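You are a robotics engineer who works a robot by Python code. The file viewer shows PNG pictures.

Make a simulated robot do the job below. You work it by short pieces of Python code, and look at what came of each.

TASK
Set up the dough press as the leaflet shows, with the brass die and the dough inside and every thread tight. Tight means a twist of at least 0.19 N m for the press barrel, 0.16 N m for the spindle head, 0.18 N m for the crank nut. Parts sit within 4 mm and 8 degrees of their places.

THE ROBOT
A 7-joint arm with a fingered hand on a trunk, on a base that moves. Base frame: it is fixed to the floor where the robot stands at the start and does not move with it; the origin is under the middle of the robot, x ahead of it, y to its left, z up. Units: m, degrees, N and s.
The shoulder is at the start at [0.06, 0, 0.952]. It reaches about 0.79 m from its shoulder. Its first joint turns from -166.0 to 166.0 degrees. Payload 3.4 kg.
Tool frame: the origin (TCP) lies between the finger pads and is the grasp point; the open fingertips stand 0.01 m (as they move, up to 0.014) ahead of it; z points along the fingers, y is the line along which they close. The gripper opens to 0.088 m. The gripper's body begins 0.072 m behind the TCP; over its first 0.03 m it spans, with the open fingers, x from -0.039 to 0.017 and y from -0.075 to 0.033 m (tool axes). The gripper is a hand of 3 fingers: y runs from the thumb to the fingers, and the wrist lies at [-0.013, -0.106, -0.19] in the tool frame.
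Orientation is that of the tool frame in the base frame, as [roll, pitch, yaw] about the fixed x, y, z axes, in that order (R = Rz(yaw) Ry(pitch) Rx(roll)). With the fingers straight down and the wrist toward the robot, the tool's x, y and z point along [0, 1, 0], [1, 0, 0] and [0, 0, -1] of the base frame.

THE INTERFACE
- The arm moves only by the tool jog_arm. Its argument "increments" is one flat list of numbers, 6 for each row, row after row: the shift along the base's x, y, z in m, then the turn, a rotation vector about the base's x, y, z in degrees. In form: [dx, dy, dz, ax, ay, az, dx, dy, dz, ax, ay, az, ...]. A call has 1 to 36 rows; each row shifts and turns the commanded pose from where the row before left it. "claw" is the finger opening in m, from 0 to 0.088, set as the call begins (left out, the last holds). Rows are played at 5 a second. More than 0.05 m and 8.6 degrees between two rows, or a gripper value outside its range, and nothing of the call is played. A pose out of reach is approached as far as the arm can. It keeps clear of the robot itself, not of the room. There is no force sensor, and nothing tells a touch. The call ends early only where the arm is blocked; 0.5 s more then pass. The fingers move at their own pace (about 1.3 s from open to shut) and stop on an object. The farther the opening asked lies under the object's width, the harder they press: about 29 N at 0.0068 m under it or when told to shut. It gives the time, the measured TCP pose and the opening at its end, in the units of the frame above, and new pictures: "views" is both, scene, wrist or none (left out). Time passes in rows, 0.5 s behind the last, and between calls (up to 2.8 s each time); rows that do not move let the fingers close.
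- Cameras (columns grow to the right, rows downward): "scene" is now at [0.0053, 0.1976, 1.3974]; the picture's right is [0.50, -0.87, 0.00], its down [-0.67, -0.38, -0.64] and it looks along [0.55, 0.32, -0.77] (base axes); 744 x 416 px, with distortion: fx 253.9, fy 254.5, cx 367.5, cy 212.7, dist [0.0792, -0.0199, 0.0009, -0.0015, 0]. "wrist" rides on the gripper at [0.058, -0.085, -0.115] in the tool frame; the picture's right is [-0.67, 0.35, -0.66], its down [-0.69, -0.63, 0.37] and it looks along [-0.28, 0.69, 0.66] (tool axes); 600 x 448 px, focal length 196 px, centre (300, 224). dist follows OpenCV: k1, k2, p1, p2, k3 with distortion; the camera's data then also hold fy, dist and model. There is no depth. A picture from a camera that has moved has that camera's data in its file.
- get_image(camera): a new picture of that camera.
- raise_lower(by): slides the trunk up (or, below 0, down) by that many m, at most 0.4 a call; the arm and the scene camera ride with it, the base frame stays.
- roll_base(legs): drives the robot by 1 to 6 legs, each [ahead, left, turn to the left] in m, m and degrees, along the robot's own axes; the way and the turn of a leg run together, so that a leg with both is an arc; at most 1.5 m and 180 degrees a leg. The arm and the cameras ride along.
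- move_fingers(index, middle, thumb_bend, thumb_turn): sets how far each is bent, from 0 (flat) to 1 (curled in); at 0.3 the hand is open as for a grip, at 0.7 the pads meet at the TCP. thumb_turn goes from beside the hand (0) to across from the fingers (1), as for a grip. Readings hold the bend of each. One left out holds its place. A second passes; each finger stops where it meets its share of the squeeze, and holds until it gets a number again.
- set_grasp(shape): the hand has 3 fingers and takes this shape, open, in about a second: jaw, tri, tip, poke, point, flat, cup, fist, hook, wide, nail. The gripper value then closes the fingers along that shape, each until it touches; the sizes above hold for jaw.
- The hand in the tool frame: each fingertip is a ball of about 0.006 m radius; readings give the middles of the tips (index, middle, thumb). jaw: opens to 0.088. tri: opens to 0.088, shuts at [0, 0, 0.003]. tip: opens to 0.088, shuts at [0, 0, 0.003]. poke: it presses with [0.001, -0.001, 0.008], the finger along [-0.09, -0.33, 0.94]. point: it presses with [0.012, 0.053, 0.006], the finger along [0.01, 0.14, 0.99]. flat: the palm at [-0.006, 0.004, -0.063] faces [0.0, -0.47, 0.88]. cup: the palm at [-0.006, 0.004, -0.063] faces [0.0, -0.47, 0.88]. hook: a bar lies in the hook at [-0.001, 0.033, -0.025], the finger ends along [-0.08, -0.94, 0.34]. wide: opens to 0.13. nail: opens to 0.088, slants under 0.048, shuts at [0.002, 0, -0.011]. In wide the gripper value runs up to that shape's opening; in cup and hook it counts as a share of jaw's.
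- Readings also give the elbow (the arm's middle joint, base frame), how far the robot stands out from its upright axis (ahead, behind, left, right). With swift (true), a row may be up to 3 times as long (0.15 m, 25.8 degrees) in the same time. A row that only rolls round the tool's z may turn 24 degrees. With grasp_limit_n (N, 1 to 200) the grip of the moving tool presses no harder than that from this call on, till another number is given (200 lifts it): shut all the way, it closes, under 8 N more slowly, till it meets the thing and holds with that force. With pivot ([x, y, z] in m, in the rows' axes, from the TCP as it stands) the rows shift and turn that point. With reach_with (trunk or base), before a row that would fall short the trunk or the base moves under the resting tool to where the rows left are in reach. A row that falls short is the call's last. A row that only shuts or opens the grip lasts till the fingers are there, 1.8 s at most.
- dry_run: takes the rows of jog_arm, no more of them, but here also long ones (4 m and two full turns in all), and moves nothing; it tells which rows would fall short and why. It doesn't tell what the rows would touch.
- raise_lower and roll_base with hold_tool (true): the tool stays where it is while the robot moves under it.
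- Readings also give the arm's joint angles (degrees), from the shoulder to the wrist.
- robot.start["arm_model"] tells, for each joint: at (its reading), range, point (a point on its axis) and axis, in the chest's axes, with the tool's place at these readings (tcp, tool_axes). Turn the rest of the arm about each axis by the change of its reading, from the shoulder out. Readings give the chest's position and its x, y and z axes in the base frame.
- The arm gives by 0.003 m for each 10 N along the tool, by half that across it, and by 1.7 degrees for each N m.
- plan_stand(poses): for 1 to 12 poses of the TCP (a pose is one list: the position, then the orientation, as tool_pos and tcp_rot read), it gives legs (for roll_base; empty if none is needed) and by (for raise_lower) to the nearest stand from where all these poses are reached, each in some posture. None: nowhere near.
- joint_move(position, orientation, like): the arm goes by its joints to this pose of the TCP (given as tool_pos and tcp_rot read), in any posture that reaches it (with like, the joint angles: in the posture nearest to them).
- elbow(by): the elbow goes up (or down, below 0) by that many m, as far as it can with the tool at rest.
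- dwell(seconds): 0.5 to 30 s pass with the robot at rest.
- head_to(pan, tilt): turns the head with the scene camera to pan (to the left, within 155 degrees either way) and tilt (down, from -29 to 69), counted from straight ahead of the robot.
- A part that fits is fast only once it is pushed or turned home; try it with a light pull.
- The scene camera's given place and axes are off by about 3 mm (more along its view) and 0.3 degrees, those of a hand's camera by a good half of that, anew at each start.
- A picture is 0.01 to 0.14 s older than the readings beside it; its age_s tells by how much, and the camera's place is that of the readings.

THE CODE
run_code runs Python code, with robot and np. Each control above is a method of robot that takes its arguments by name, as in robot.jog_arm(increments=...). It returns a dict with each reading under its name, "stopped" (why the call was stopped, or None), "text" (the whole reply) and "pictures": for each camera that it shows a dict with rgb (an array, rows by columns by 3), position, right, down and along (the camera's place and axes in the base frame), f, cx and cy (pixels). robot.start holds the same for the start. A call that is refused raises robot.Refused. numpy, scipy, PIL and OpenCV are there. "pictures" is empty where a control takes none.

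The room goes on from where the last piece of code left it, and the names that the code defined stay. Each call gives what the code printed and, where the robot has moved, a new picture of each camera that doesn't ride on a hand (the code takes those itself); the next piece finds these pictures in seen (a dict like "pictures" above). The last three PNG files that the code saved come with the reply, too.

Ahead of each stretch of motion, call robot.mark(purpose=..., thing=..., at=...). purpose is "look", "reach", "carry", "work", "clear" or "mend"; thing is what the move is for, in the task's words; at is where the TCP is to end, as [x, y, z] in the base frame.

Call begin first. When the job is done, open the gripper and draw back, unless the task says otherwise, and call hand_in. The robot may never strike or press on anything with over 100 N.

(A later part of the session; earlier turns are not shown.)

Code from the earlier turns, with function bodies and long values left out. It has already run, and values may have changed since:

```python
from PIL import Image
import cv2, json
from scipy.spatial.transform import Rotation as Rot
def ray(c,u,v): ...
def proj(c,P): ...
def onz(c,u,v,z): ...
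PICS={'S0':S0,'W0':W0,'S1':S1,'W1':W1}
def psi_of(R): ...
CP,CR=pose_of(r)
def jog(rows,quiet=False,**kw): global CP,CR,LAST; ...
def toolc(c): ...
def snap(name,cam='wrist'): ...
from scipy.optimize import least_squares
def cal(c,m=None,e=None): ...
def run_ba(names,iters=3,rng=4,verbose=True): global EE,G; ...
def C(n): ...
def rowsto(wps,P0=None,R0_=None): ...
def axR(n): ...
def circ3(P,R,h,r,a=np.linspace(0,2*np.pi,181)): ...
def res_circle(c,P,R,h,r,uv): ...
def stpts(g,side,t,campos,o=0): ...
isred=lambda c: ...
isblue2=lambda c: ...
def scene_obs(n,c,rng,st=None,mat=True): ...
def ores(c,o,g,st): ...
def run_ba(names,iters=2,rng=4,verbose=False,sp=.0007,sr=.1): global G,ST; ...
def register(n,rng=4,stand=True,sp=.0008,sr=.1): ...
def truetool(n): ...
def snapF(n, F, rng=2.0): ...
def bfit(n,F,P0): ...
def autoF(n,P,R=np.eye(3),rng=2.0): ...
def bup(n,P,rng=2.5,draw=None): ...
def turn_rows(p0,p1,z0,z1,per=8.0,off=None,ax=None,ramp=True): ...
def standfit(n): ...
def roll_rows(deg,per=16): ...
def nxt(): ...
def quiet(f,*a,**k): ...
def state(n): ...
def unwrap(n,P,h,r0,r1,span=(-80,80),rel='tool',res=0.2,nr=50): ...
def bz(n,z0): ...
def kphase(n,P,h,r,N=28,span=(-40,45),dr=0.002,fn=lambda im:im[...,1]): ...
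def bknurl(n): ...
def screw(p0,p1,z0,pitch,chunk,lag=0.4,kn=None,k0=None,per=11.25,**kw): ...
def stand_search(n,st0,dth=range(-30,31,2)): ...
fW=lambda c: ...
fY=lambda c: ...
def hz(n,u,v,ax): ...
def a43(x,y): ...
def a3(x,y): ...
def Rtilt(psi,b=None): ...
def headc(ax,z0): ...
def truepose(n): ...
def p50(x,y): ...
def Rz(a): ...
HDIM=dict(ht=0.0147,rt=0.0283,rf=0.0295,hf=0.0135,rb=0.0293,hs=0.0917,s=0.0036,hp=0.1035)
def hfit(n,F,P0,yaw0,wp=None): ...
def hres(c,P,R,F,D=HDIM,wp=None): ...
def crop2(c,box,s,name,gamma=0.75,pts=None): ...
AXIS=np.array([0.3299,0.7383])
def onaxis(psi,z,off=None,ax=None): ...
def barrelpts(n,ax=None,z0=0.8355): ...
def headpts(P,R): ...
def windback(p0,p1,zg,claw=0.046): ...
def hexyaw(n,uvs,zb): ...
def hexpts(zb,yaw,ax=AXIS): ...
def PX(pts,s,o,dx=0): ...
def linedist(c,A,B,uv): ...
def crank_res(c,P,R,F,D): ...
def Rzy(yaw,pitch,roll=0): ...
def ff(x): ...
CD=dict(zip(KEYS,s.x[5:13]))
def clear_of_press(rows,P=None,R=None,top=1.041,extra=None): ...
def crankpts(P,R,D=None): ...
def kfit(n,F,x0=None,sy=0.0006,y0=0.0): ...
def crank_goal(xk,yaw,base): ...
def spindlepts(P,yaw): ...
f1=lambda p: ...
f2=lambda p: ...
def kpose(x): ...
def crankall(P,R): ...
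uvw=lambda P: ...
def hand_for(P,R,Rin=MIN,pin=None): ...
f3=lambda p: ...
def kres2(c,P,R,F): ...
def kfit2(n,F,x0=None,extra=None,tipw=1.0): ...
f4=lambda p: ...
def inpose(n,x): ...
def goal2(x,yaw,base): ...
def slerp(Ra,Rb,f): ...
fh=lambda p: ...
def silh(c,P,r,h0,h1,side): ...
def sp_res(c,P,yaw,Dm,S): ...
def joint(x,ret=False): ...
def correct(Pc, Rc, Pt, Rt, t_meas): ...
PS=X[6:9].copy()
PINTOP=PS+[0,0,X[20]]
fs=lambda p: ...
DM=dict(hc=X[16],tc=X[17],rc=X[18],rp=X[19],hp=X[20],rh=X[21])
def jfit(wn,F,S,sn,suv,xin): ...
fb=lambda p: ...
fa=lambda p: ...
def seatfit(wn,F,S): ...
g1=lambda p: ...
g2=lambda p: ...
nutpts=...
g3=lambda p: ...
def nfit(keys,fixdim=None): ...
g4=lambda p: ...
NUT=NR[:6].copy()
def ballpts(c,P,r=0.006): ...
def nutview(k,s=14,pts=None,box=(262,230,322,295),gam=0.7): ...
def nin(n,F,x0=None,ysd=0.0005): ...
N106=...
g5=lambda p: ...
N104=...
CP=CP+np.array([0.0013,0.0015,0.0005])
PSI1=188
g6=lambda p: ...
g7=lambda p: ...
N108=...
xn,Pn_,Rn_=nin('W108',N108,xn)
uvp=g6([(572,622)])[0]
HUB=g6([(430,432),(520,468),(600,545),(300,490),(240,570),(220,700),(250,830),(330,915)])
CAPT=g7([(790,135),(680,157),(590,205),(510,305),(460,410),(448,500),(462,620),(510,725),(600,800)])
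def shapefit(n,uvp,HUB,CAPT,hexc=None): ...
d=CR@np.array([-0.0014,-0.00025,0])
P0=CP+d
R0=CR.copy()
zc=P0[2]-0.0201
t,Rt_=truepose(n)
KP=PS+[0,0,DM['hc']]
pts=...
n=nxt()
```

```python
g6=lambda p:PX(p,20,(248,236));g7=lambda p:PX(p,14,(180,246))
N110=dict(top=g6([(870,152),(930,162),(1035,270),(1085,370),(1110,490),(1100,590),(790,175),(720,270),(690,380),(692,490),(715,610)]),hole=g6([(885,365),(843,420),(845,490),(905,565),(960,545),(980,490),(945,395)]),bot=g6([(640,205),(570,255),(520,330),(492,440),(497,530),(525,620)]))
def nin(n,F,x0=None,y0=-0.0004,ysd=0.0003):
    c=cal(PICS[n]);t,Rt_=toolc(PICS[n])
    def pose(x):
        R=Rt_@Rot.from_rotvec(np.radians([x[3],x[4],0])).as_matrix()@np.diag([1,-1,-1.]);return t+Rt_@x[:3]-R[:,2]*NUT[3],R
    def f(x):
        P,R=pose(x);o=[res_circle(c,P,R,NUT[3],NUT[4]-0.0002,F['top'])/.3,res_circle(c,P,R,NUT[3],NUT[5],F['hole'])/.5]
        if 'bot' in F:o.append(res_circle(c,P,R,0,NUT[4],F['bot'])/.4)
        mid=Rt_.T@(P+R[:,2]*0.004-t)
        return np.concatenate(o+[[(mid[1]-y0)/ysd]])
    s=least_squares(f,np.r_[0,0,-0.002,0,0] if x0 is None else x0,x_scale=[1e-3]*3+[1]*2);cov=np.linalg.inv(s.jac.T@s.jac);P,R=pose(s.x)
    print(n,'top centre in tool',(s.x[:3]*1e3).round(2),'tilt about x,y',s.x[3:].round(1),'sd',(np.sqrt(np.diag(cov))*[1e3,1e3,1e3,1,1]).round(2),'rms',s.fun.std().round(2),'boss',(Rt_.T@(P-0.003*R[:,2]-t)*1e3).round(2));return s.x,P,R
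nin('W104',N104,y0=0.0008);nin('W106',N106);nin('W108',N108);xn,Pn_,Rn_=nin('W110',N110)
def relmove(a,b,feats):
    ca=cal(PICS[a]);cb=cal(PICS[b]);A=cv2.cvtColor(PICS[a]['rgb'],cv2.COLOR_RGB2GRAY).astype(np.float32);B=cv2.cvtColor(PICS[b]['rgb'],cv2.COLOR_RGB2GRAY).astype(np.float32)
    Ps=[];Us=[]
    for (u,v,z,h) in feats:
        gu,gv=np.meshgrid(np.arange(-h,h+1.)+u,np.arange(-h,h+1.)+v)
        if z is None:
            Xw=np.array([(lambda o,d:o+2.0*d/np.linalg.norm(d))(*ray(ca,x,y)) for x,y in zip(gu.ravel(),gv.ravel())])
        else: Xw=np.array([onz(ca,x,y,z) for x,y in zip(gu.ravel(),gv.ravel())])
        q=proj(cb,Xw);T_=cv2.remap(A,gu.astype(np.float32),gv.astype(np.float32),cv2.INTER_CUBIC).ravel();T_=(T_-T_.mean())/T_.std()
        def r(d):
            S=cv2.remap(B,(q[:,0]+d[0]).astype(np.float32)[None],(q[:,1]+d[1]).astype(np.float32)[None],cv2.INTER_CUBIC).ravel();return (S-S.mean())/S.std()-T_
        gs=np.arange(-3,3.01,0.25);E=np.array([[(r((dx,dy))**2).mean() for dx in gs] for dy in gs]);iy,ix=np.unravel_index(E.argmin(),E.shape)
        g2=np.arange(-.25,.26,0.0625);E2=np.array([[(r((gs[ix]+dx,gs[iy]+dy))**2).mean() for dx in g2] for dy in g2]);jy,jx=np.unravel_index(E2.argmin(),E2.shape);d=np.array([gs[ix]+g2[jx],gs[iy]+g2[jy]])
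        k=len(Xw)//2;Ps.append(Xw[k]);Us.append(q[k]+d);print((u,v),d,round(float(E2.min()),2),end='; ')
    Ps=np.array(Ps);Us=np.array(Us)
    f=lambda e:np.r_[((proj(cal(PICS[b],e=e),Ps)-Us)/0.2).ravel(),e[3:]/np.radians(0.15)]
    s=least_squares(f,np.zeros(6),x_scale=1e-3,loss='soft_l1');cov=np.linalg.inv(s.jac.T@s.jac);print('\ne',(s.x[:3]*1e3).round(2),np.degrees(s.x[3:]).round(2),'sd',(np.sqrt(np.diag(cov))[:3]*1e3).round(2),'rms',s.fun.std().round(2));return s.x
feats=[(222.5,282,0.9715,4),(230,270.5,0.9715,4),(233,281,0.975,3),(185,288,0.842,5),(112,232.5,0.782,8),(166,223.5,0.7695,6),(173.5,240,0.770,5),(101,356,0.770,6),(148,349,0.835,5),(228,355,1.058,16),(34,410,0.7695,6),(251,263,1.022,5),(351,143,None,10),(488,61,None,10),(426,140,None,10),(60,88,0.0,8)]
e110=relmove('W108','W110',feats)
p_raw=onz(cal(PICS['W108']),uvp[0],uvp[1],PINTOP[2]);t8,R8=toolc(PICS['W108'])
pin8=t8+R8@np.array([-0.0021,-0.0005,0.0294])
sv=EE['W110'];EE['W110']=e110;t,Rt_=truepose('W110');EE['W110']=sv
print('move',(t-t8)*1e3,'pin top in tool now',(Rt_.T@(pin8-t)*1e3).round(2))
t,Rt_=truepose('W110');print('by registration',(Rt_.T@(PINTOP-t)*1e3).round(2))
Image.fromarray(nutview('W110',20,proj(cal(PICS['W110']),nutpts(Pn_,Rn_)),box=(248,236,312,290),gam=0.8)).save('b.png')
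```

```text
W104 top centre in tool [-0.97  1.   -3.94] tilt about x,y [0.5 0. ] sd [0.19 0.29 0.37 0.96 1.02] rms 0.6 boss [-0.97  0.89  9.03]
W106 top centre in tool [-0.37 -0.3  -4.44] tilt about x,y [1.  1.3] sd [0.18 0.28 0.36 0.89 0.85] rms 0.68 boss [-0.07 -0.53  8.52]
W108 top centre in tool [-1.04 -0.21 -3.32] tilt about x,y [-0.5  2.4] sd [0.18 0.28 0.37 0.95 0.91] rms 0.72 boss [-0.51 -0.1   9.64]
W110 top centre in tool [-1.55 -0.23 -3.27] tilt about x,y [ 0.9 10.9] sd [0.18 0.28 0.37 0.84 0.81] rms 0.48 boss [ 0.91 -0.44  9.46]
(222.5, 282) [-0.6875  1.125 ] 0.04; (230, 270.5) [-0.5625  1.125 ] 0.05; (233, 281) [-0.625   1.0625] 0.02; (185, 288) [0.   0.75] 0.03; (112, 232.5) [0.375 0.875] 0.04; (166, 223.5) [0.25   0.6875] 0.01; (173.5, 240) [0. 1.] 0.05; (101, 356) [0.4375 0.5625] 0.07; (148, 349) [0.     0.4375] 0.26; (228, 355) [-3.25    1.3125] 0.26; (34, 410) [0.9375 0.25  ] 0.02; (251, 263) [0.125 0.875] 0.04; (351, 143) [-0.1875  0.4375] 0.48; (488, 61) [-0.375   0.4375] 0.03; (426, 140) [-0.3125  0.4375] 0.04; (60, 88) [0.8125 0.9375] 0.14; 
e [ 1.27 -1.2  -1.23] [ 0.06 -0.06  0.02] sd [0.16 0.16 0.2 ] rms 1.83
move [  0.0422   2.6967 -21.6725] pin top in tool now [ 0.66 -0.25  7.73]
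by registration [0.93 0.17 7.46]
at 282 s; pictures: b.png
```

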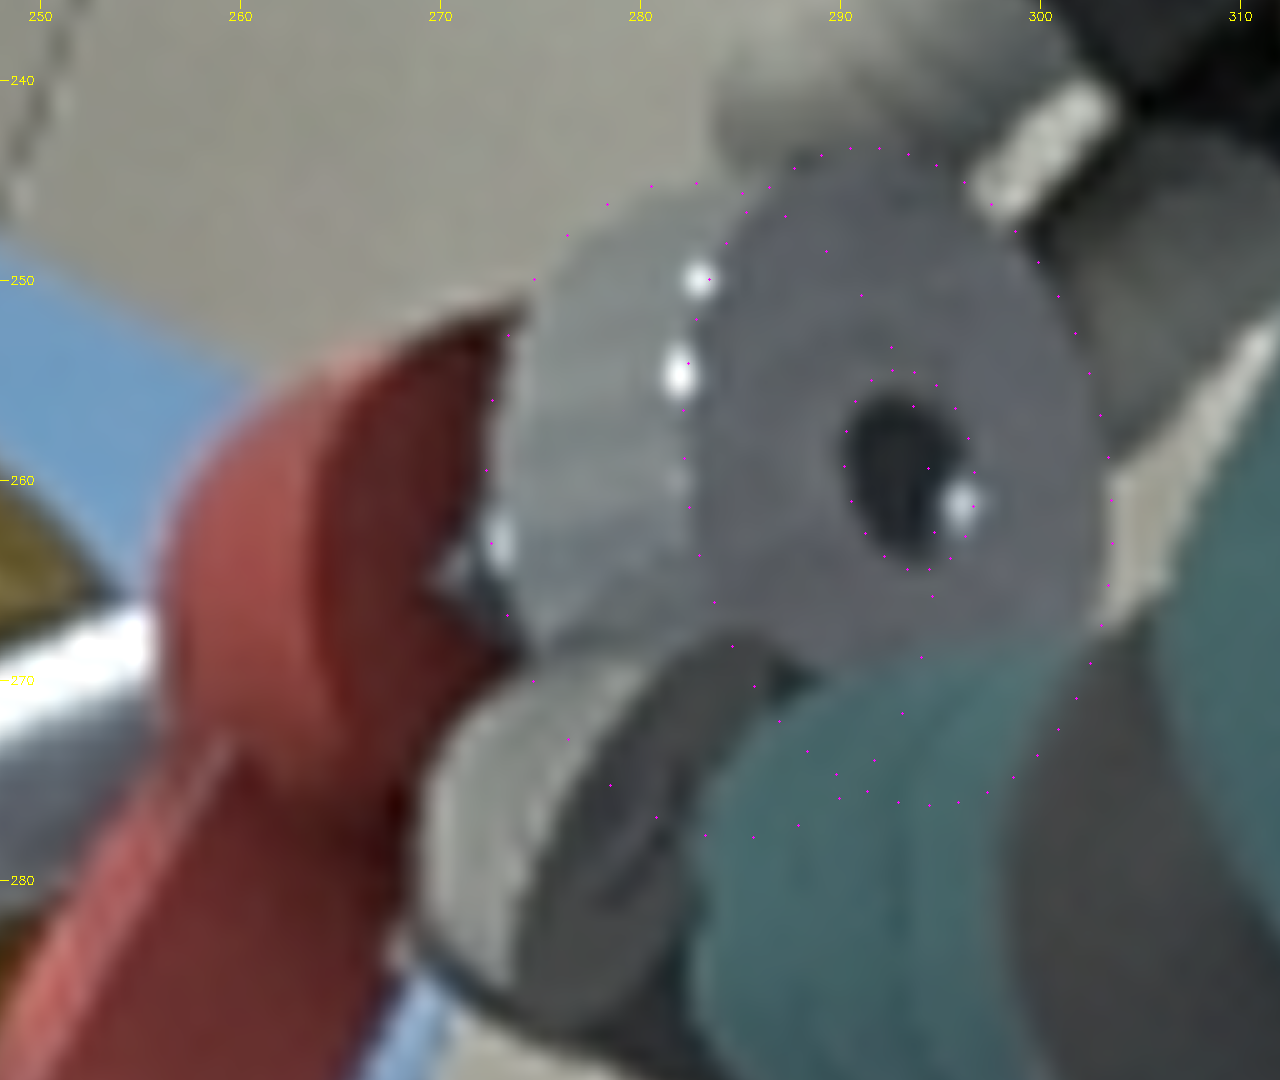

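```python
d=CR@np.array([0.0015,0.0002,0]);d[2]=0
robot.mark(purpose="work",thing="crank nut",at=[float(x) for x in CP+d-[0,0,0.0015]])
jog([np.r_[d,0,0,0],[0,0,-0.0007,0,0,0],[0,0,-0.0008,0,0,0]])
n=nxt();snap(n);register(n);t,Rt_=truepose(n);print(n,'pin by registration',(Rt_.T@(PINTOP-t)*1e3).round(2))
Image.fromarray(nutview(n,20,None,box=(248,236,312,290),gam=0.8)).save('b.png')
```

```text
t 283.2 pos [0.3279 0.7369 1.046 ] psi -172.0 rot [-179.8, -0.2, -82.0] w 0.0197 stop None 
   err mm [-2.  -0.6 -1.3] rot err [-0.17 -0.23  0.  ] q [2.8, 57.7, 53.7, 49.5, -13.5, 111.0, -124.7] 
   tips [[0.0045, 0.0163, 0.0034], [-0.0093, 0.0159, 0.0038], [0.0002, -0.0185, 0.0021]] bend [0.61, 0.61, 0.61, 1.0]
W111 rest pose [0.3281 0.7366 1.0472] psi -172.08 err mm [-1.8 -0.9 -0.2] rot err [-0.12 -0.34 -0.08]
reg W111 [-0.08  1.02 -0.18] [-0.08 -0.03 -0.07] [(5, 35, -0.01, 0.32), (1, 32, 0.02, 0.11), (6, 11, -0.26, 0.2), (7, 5, 0.22, 0.2), (8, 35, 0.0, 0.16)]
W111 pin by registration [-0.74 -0.84  6.35]
at 283 s; pictures: scene, b.png
```

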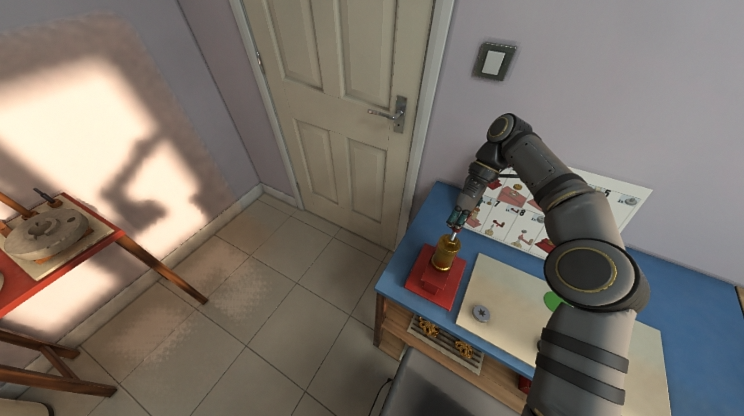

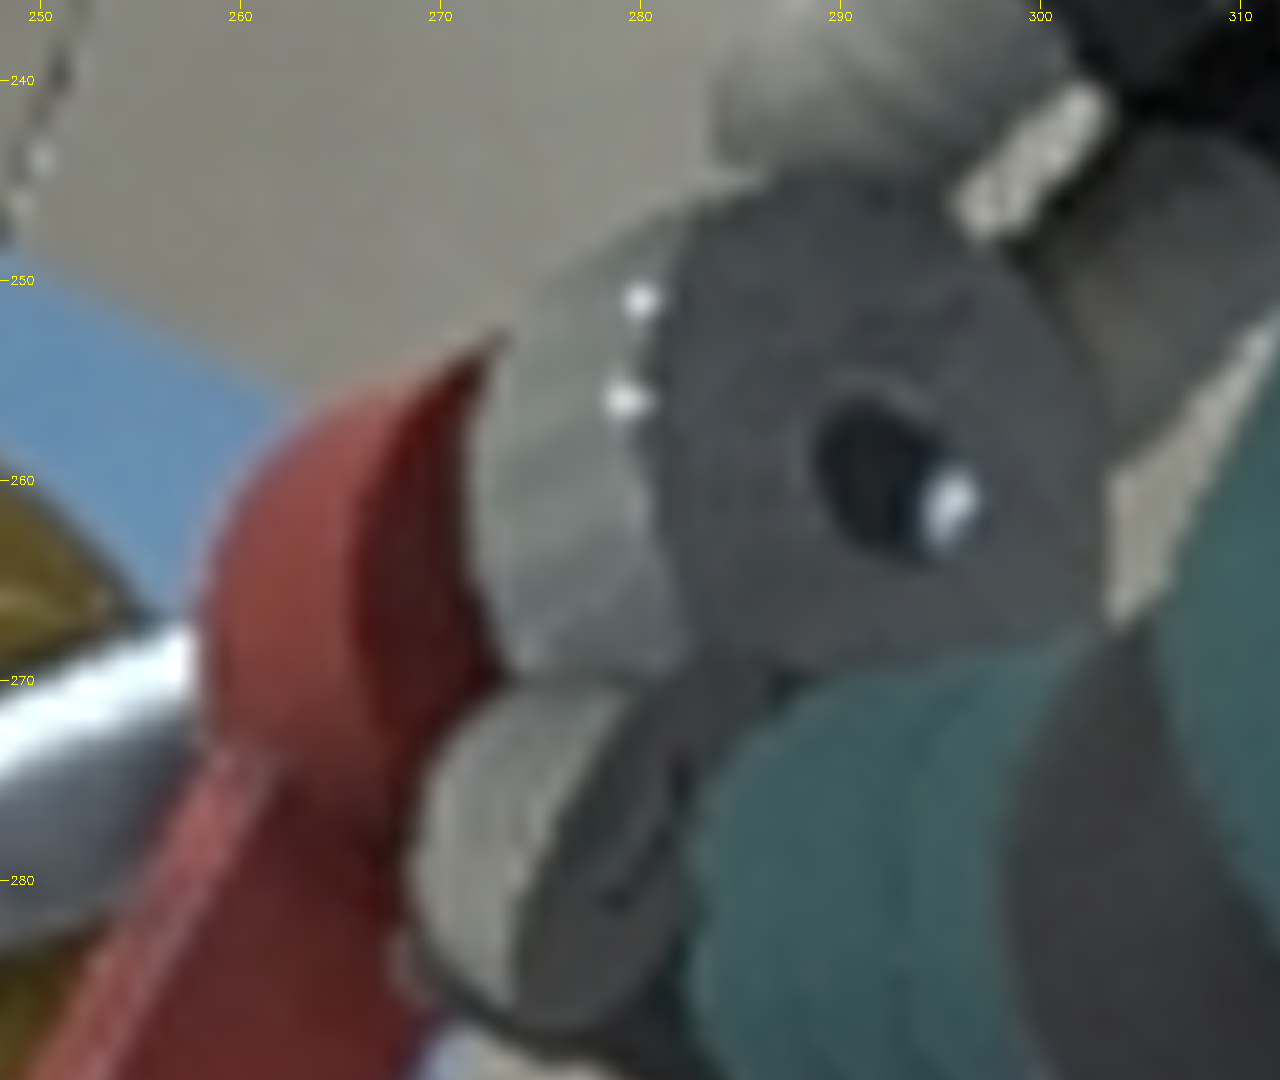

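```python
N111=dict(top=g6([(840,168),(920,185),(1030,275),(1085,370),(1108,490),(1105,600),(745,195),(675,265),(640,350),(640,450),(668,570),(695,650)]),hole=g6([(855,375),(810,430),(820,510),(890,562),(955,545),(975,490),(925,400)]),bot=g6([(590,255),(520,315),(478,400),(467,490),(480,600),(515,670)]))
xn,Pn_,Rn_=nin('W111',N111,y0=-0.0009)
def hubnut(n,HUBT,HUBB,F):
    # nut on the hub's axis: gap between boss and hub top
    c=C(n);I=np.eye(3)
    def f(x):
        K=PS+x[:3]+[0,0,DM['hc']];Pn=K+[x[4],x[5],CD['h']+0.003+x[3]];R=Rot.from_rotvec(np.radians([x[6],x[7],0])).as_matrix()
        o=[res_circle(c,K,I,CD['h'],CD['r'],HUBT)/.4,res_circle(c,K,I,0,CD['r'],HUBB)/.4,res_circle(c,Pn,R,NUT[3],NUT[4]-.0002,F['top'])/.3,res_circle(c,Pn,R,NUT[3],NUT[5],F['hole'])/.5]
        if 'bot' in F: o.append(res_circle(c,Pn,R,0,NUT[4],F['bot'])/.4)
        return np.concatenate(o+[x[:3]/0.001,x[4:6]/0.0003])
    s=least_squares(f,np.r_[0,0,0,0.007,0,0,0,0],x_scale=[1e-3]*6+[1,1]);cov=np.linalg.inv(s.jac.T@s.jac)
    print(n,'gap boss-hub %.2f +- %.2f'%(s.x[3]*1e3,np.sqrt(cov[3,3])*1e3),'off',(s.x[4:6]*1e3).round(2),'tilt',s.x[6:].round(1),'d',(s.x[:3]*1e3).round(1),'rms',s.fun.std().round(2));return s.x
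hubnut('W110',g6([(480,312),(390,365),(335,440),(313,560),(335,680)]),g6([(215,440),(170,510),(155,610),(165,710)]),N110)
hubnut('W111',g6([(480,345),(420,400),(370,480),(352,590),(375,710)]),g6([(260,460),(215,530),(195,630),(205,730)]),N111);
```

```text
W111 top centre in tool [-1.1  -0.77 -2.76] tilt about x,y [0.5 3.3] sd [0.18 0.28 0.37 0.82 0.86] rms 0.67 boss [-0.35 -0.88 10.19]
W110 gap boss-hub 9.00 +- 0.49 off [-0.09 -0.1 ] tilt [-10.6  -2.7] d [ 0.3  0.9 -0.5] rms 0.5
W111 gap boss-hub 6.44 +- 0.49 off [-0.2  -0.47] tilt [-2.5 -1.4] d [-0.2  0.6 -0. ] rms 0.72
at 283 s; pictures: none, as the robot has not moved
```

```python
PSI0=PSI1;RB=CR.copy();OFF=np.array([-0.0006,-0.0005,0.0]);AX0=AXIS.copy();AXN=(CP+CR@OFF)[:2].copy();zN=CP[2]
print(AXN,zN,psi_of(CR))
def nturn(p0,p1,za,zb,per=8.2,ramp=True,pre=0):
    n_=int(np.ceil(abs(p1-p0)/per));w=np.ones(n_+1) if ramp else np.ones(n_)
    if ramp: w[0]=w[-1]=.5
    f=np.cumsum(w)/w.sum();rows=rowsto([onaxis(p0+(p1-p0)*t,za+(zb-za)*t,OFF,AXN) for t in f])
    return np.vstack([np.zeros((pre,6)),rows]) if pre else rows
def hubpts(c): return proj(c,np.vstack([circ3(KP,np.eye(3),CD['h'],CD['r'])[::4],circ3(KP,np.eye(3),0,CD['r'])[::4]]))
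z1=zN-0.0010-0.0007
robot.mark(purpose="work",thing="crank nut",at=[float(x) for x in onaxis(88,z1,OFF,AXN)[0]])
jog(nturn(188,88,zN-0.001,z1))
n=nxt();snap(n);register(n);t,Rt_=truepose(n);print(n,'pin by registration',(Rt_.T@(PINTOP-t)*1e3).round(2))
Image.fromarray(nutview(n,20,None,box=(248,236,312,290),gam=0.8)).save('b.png')
```

```text
[0.3303 0.7382] 1.0473186501418275 -171.99999999999997
t 286.6 pos [0.3283 0.7369 1.0448] psi 88.3 rot [-180.0, 0.1, 178.3] w 0.0202 stop None 
   err mm [-1.4 -1.8 -0.8] rot err [-0.  -0.1  0.3] q [32.3, 16.5, 52.3, 106.9, 22.5, 39.6, -63.8] 
   tips [[0.006, 0.0174, 0.0033], [-0.0093, 0.0159, 0.0038], [-0.0009, -0.0184, 0.0031]] bend [0.61, 0.6, 0.61, 1.0]
W112 rest pose [0.3275 0.7381 1.0462] psi 88.18 err mm [-2.2 -0.6  0.6] rot err [-0.21 -0.22  0.18]
reg W112 [ 0.47  0.64 -0.22] [ 0.01 -0.01 -0.11] [(0, 15, -0.06, 0.13), (5, 10, 0.06, 0.11), (1, 8, -0.04, 0.07), (6, 35, 0.0, 0.15), (2, 6, 0.05, 0.13), (7, 23, 0.07, 0.17), (8, 35, 0.05, 0.25)]
W112 pin by registration [-1.47  0.65  6.07]
at 287 s; pictures: scene, b.png
```

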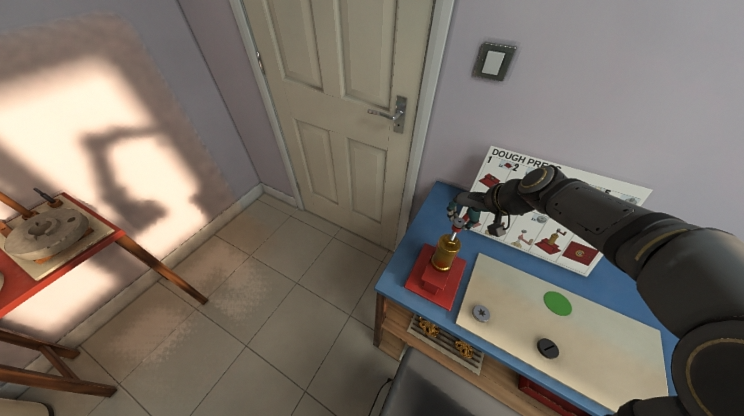

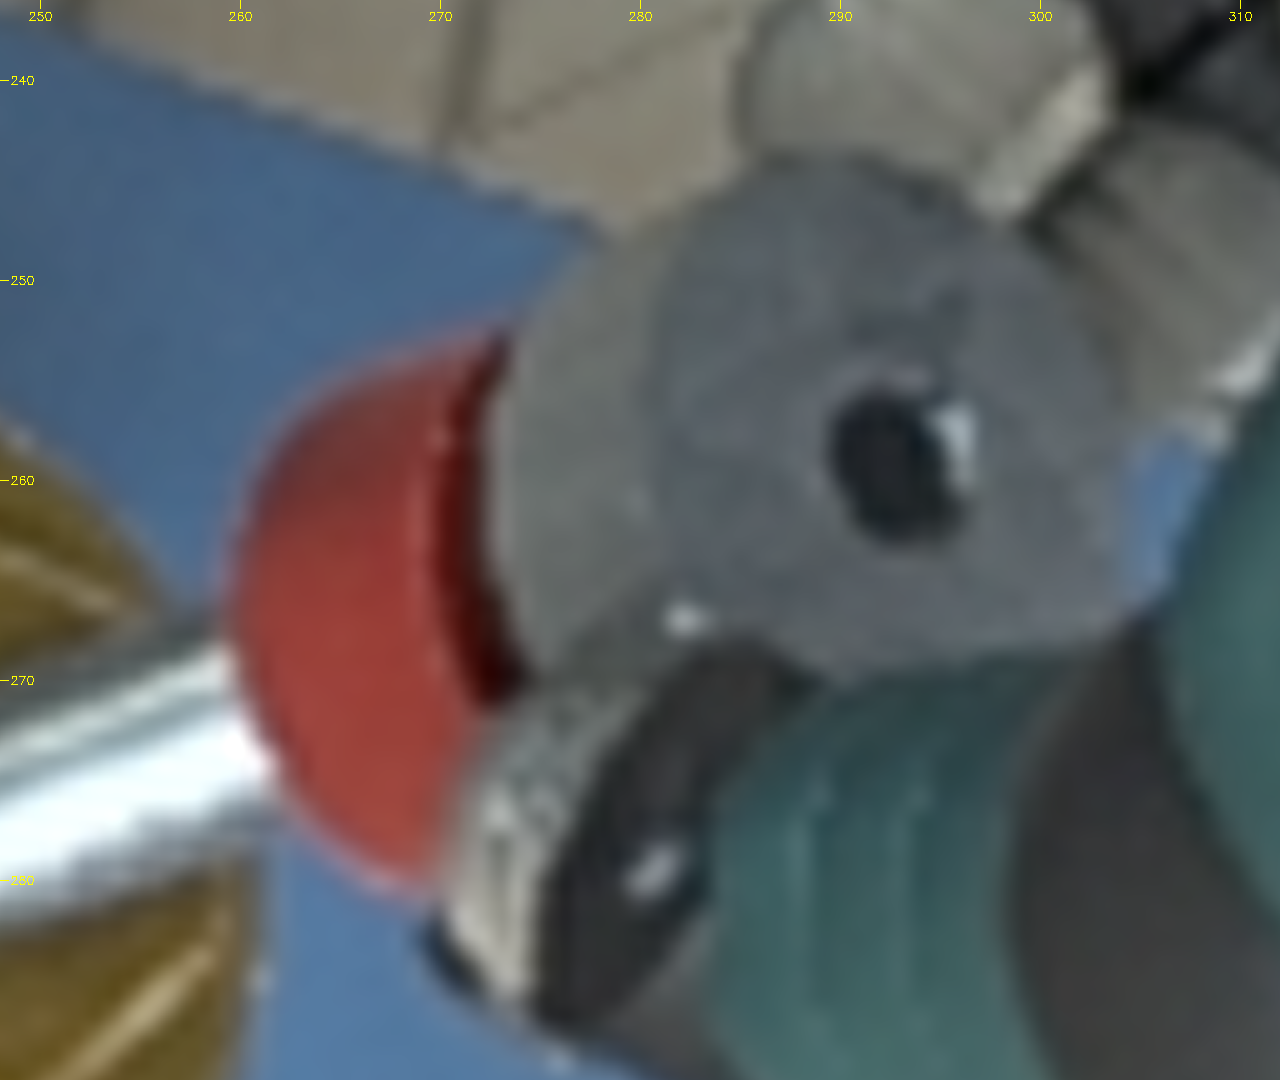

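```python
N112=dict(top=g6([(830,157),(920,178),(1030,265),(1095,370),(1125,490),(1118,590),(735,185),(675,260),(648,350),(645,450),(665,560),(700,630)]),hole=g6([(880,362),(830,420),(838,500),(900,548),(960,530),(978,460),(945,390)]),bot=g6([(600,245),(530,315),(492,400),(485,490),(500,600),(530,670)]))
xn,Pn_,Rn_=nin('W112',N112,y0=-0.0005)
hubnut('W112',g6([(490,345),(455,410),(438,500),(440,600),(462,690)]),g6([(330,385),(265,460),(228,560),(232,670),(275,780),(340,860)]),N112);
```

```text
W112 top centre in tool [-1.09 -0.22 -2.97] tilt about x,y [1.1 1.4] sd [0.18 0.28 0.37 0.83 0.86] rms 0.57 boss [-0.77 -0.47  9.99]
W112 gap boss-hub 3.34 +- 0.46 off [-0.16  0.1 ] tilt [-0.5  0.6] d [0.4 0.2 1.9] rms 1.12
at 287 s; pictures: none, as the robot has not moved
```

```python
z2=z1-0.003*186/360
robot.mark(purpose="work",thing="crank nut",at=[float(x) for x in onaxis(-98,z2,OFF,AXN)[0]])
rows=nturn(88,-5,z1,(z1+z2)/2,pre=1)
jog(rows,claw=0.0175,grasp_limit_n=14)
n=nxt();snap(n);state(n);t,Rt_=truepose(n);print(n,'pin by registration',(Rt_.T@(PINTOP-t)*1e3).round(2))
Image.fromarray(nutview(n,20,None,box=(248,236,312,290),gam=0.8)).save('b.png')
```

```text
t 290.3 pos [0.3294 0.7392 1.0449] psi -5.0 rot [-180.0, -0.1, 85.0] w 0.0202 stop None 
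   err mm [-1.5  0.5  0.1] rot err [ 0.1  -0.01  0.  ] q [-8.0, 13.3, 33.0, 106.3, -50.6, 57.8, 94.0] 
   tips [[0.0048, 0.0154, 0.0023], [-0.0102, 0.0154, 0.003], [0.0005, -0.0165, 0.0016]] bend [0.62, 0.62, 0.6, 1.0]
W113 rest pose [0.3299 0.7383 1.0443] psi -5.05 err mm [-0.9 -0.4 -0.5] rot err [-0.03  0.14 -0.05]
W113 psi -5 yaw lag [ 0.   -0.05 -0.08] dz mm 0.1 -0.5 stand turn 0.24 shift [ 0.6 -1.3] w 0.0202 tips x [0.0048, -0.0102, 0.0005] None
W113 pin by registration [-1.45  1.3   3.26]
at 290 s; pictures: scene, b.png
```

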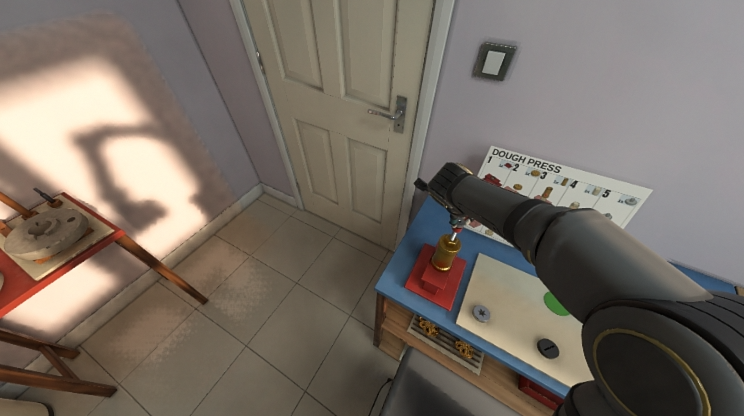

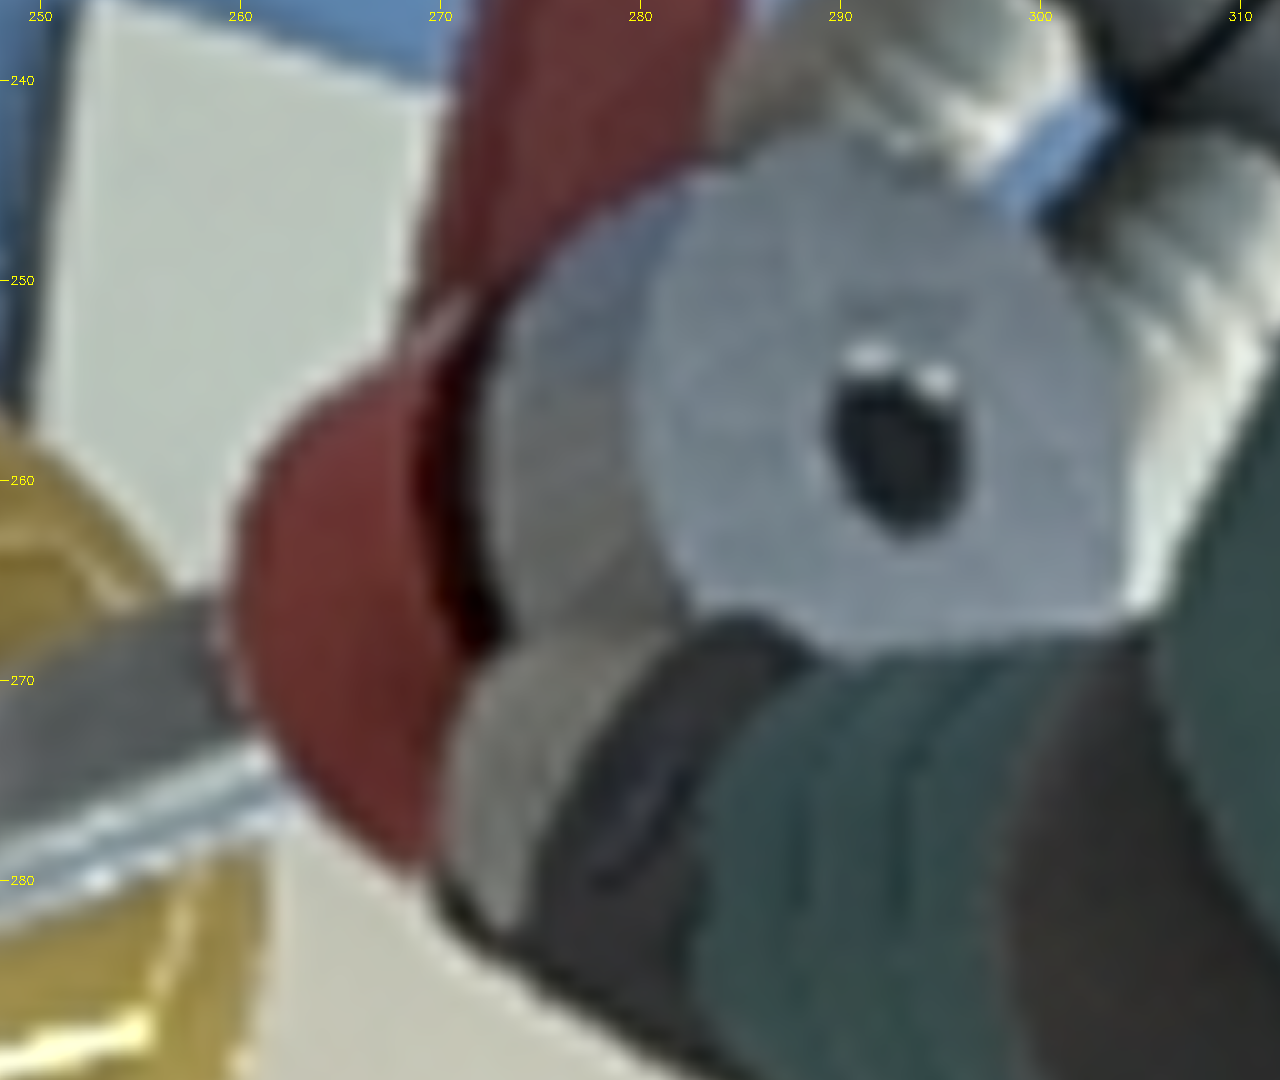

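```python
robot.mark(purpose="work",thing="crank nut",at=[float(x) for x in onaxis(-98,z2,OFF,AXN)[0]])
jog(nturn(-5,-98,(z1+z2)/2,z2),quiet=True)
n=nxt();snap(n);state(n);t,Rt_=truepose(n);print(n,'pin by registration',(Rt_.T@(PINTOP-t)*1e3).round(2))
a=nutview(n,14,None,box=(248,236,312,290),gam=0.8)
def nback(p0,p1,z,claw=0.035):
    P,R=onaxis(p1,z,OFF,AXN);robot.mark(purpose="work",thing="crank nut",at=[float(x) for x in P])
    # open, move onto the axis, roll back about the tool's z, step to the grip offset
    r1=rowsto([(np.r_[AXN,z],CR)]);r2=roll_rows(p1-p0);r3=np.array([np.r_[P-np.r_[AXN,z],0,0,0]])
    rows=np.vstack([np.zeros((1,6)),r1,r2,r3])
    t=robot.dry_run(increments=[float(x) for x in rows.ravel()])['text']
    if not t.startswith('every row'): print(t[:300]);return False
    jog(rows,claw=claw);return True
ok=nback(-98,186,z2+0.0003)
n=nxt();snap(n);register(n);t,Rt_=truepose(n);print(n,'pin by registration',(Rt_.T@(PINTOP-t)*1e3).round(2))
Image.fromarray(np.hstack([a,nutview('W111',14,None,box=(248,236,312,290),gam=0.8)])).save('a.png')
Image.fromarray(nutview(n,20,None,box=(248,236,312,290),gam=0.8)).save('b.png')
```

```text
W114 rest pose [0.3289 0.7383 1.0446] psi -97.99 err mm [-1.9  0.7  0.5] rot err [ 0.12 -0.13  0.01]
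W114 psi -98 yaw lag [0.1  0.01 0.25] dz mm -0.3 0.5 stand turn 0.03 shift [-0.9  1.7] w 0.0188 tips x [0.0048, -0.0094, 0.0002] None
W114 pin by registration [-0.9   0.91  4.03]
t 299.8 pos [0.3282 0.7364 1.0424] psi -173.9 rot [179.8, -0.1, -83.9] w 0.0324 stop None 
   err mm [-1.7 -1.1 -2. ] rot err [-0.12  0.19  0.1 ] q [-2.6, 52.6, 35.9, 50.7, -0.3, 108.7, -130.1] 
   tips [[0.0053, 0.0227, 0.0038], [-0.0086, 0.0237, 0.0037], [-0.0001, -0.0247, 0.0034]] bend [0.55, 0.54, 0.55, 1.0]
W115 rest pose [0.3284 0.7378 1.0416] psi -173.84 err mm [-1.5  0.3 -2.7] rot err [0.06 0.06 0.16]
reg W115 [ 0.16  0.37 -0.62] [-0.11 -0.01  0.03] [(5, 35, 0.01, 0.32), (1, 29, 0.09, 0.16), (6, 11, -0.31, 0.18), (2, 4, 0.41, 0.07), (7, 10, 0.17, 0.39), (8, 35, 0.06, 0.15)]
W115 pin by registration [-0.03 -0.54  1.51]
at 300 s; pictures: scene, a.png, b.png
```

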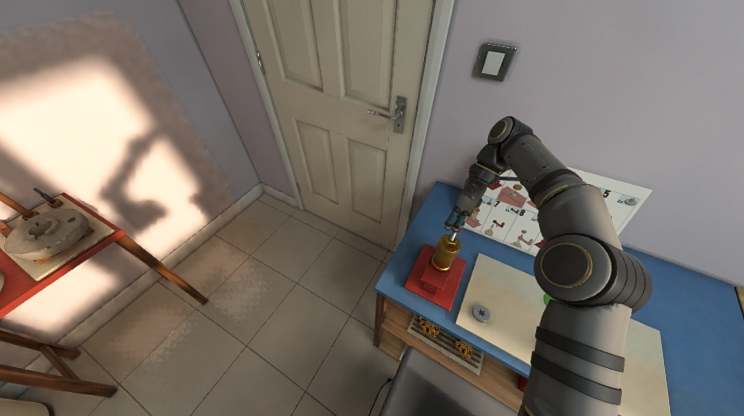

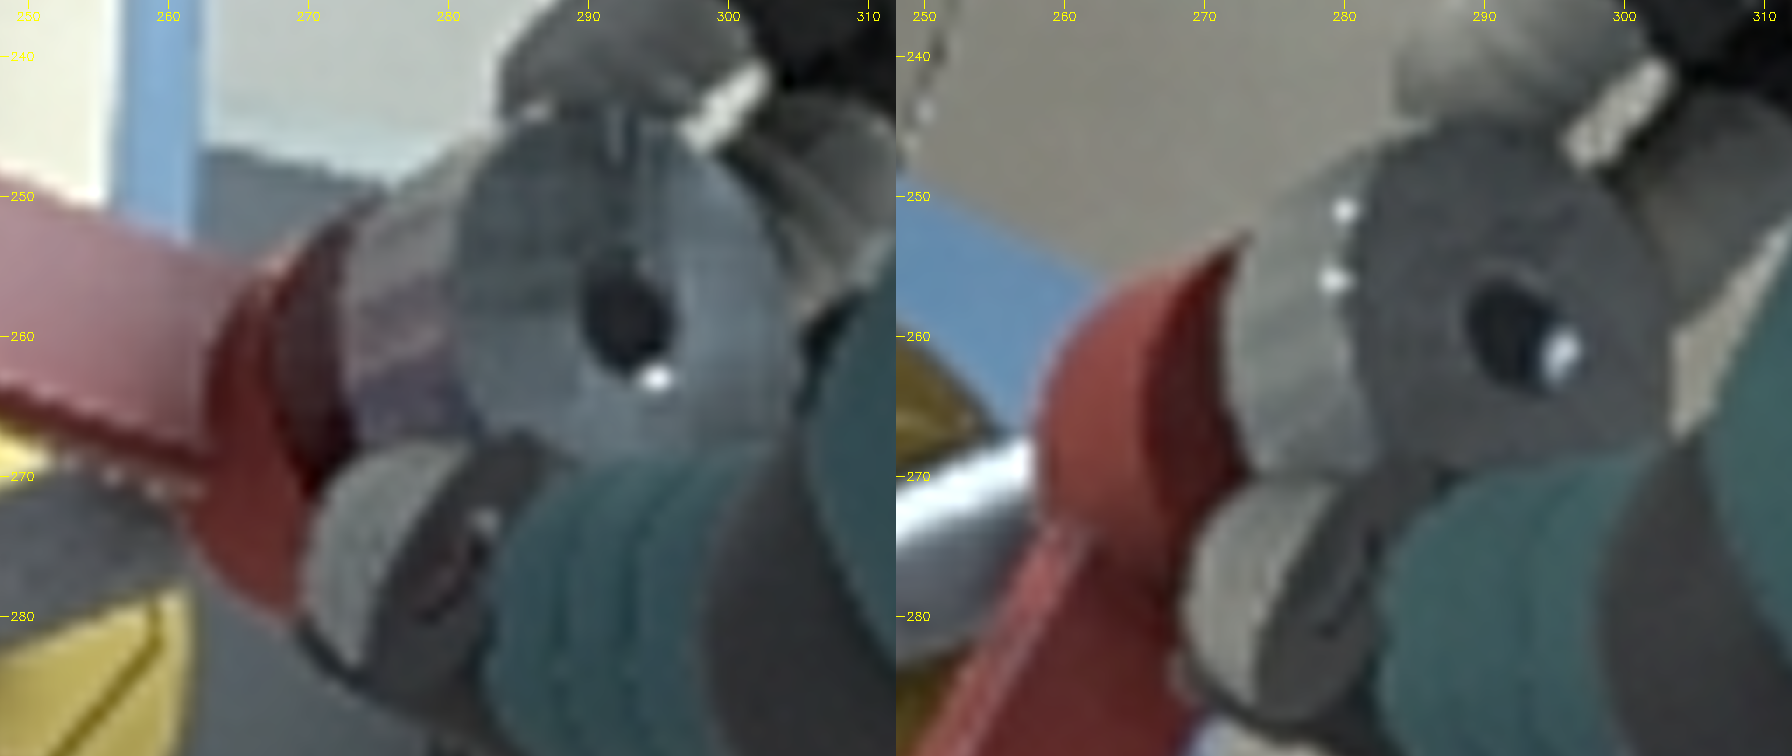

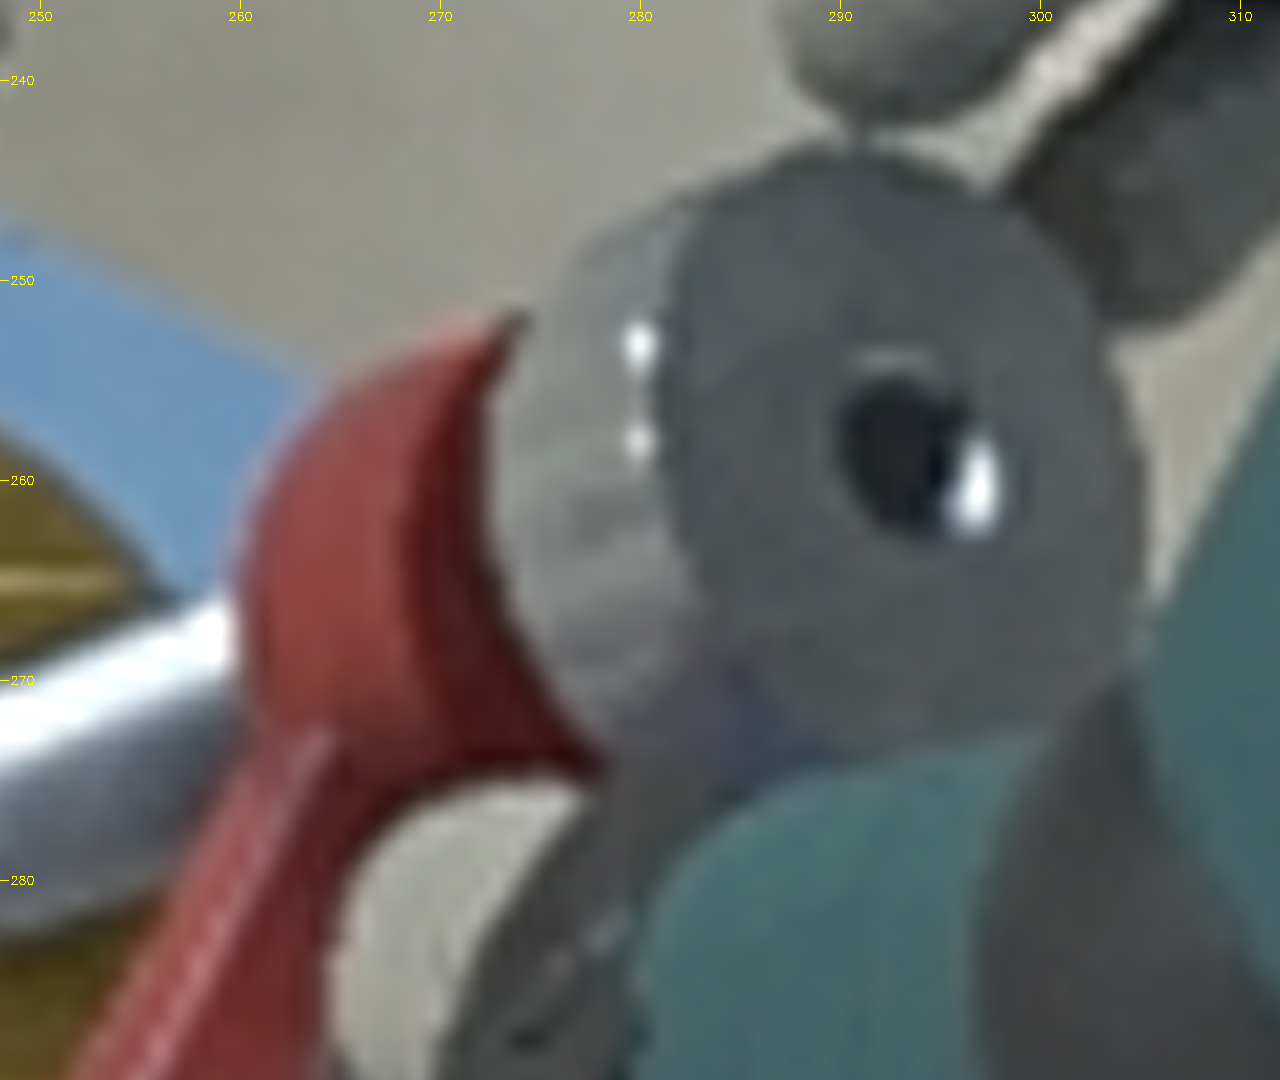

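```python
N115=dict(top=g6([(850,147),(940,168),(1040,240),(1110,350),(1145,480),(1143,580),(1115,680),(765,165),(700,220),(660,310),(652,400),(665,500),(705,610)]),hole=g6([(890,350),(838,410),(848,490),(915,545),(975,530),(995,470),(960,385)]),bot=g6([(600,245),(530,315),(492,400),(485,500),(505,590),(545,680),(590,740)]))
xn,Pn_,Rn_=nin('W115',N115,y0=0,ysd=0.002)
h=hubnut('W115',g6([(500,335),(445,400),(408,480),(398,580),(420,680)]),g6([(310,410),(260,485),(235,570),(243,680)]),N115)
t,Rt_=truepose('W115');print('nut top in tool',(Rt_.T@(PS+h[:3]+[h[4],h[5],DM['hc']+CD['h']+0.003+h[3]+NUT[3]]-t)*1e3).round(2))
Image.fromarray(PICS['W115']['rgb']).resize((1200,896),Image.BICUBIC).save('w2.png')
```

```text
W115 top centre in tool [-0.53 -0.79 -4.77] tilt about x,y [0.9 0.3] sd [0.34 0.58 0.75 0.95 0.86] rms 0.38 boss [-0.46 -1.    8.2 ]
W115 gap boss-hub 4.44 +- 0.47 off [-0.1  -0.24] tilt [ 0.2 -1.2] d [ 0.5  0.8 -0.3] rms 0.59
nut top in tool [-0.54 -1.02 -4.8 ]
at 300 s; pictures: w2.png
```

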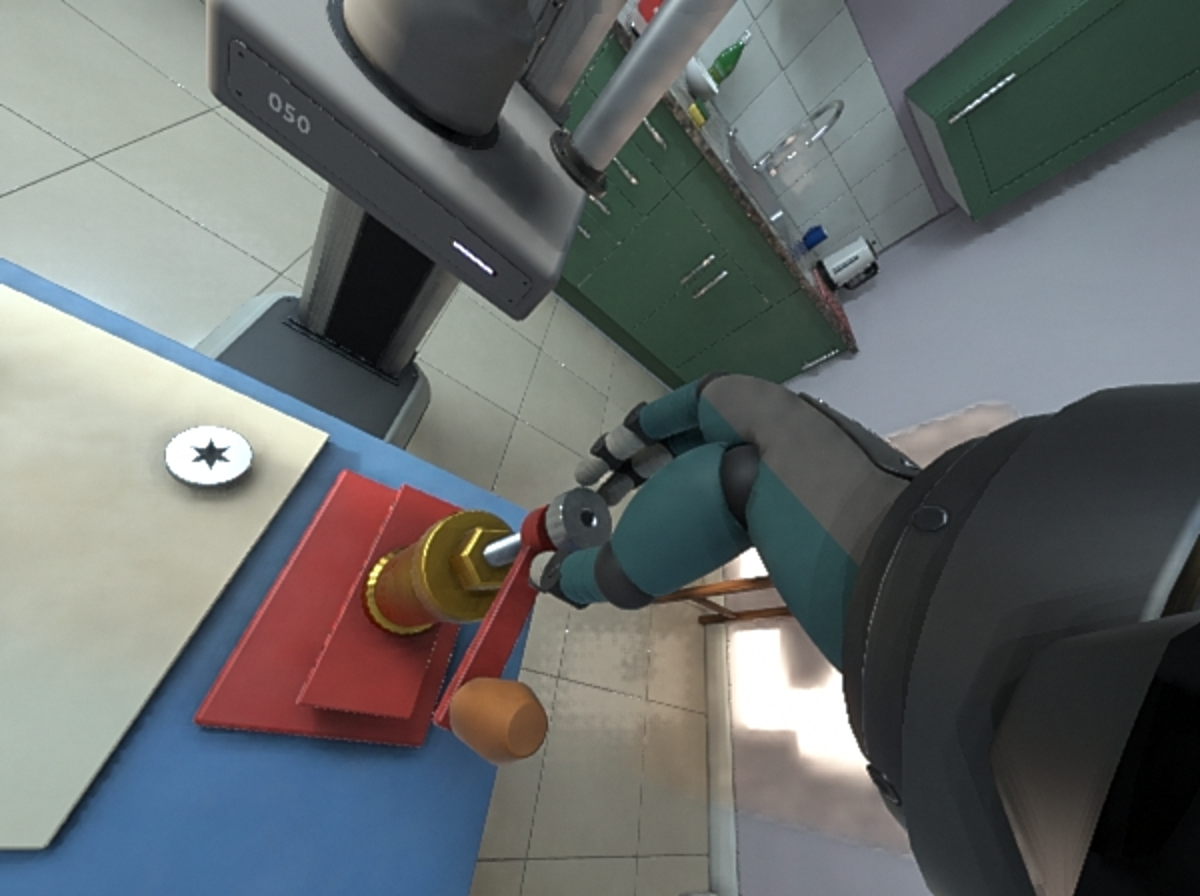

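```python
za=CP[2]+0.0014;zb=za-0.0024*284/360
robot.mark(purpose="work",thing="crank nut",at=[float(x) for x in onaxis(-98,zb,OFF,AXN)[0]])
jog(np.vstack([[0,0,0.0014,0,0,0],np.zeros((1,6))]),claw=0.0175,grasp_limit_n=14,quiet=True)
rows=nturn(186,-98,za,zb,per=8.3);print(len(rows))
jog(rows)
n=nxt();snap(n);state(n);t,Rt_=truepose(n);print(n,'pin by registration',(Rt_.T@(PINTOP-t)*1e3).round(2))
Image.fromarray(np.hstack([nutview('W114',14,None,box=(248,236,312,290),gam=0.8),nutview(n,14,None,box=(248,236,312,290),gam=0.8)])).save('a.png')
```

```text
36
t 308.6 pos [0.3299 0.7378 1.0421] psi -97.6 rot [-179.9, 0.1, -7.6] w 0.0208 stop None 
   err mm [-0.9  0.2 -1.8] rot err [0.11 0.09 0.4 ] q [-29.5, 47.3, 7.3, 53.0, -20.8, 113.7, 154.3] 
   tips [[0.006, 0.015, 0.0031], [-0.0082, 0.0161, 0.0015], [0.0002, -0.0162, 0.0025]] bend [0.63, 0.63, 0.6, 1.0]
W116 rest pose [0.33   0.7397 1.0418] psi -97.70 err mm [-0.8  2.1 -2.1] rot err [0.23 0.08 0.3 ]
W116 psi -98 yaw lag [0.4  0.3  0.57] dz mm -1.8 -2.1 stand turn 0.08 shift [-0.5  1.4] w 0.0208 tips x [0.006, -0.0082, 0.0002] None
W116 pin by registration [-1.23  1.78  2.24]
at 309 s; pictures: scene, a.png
```

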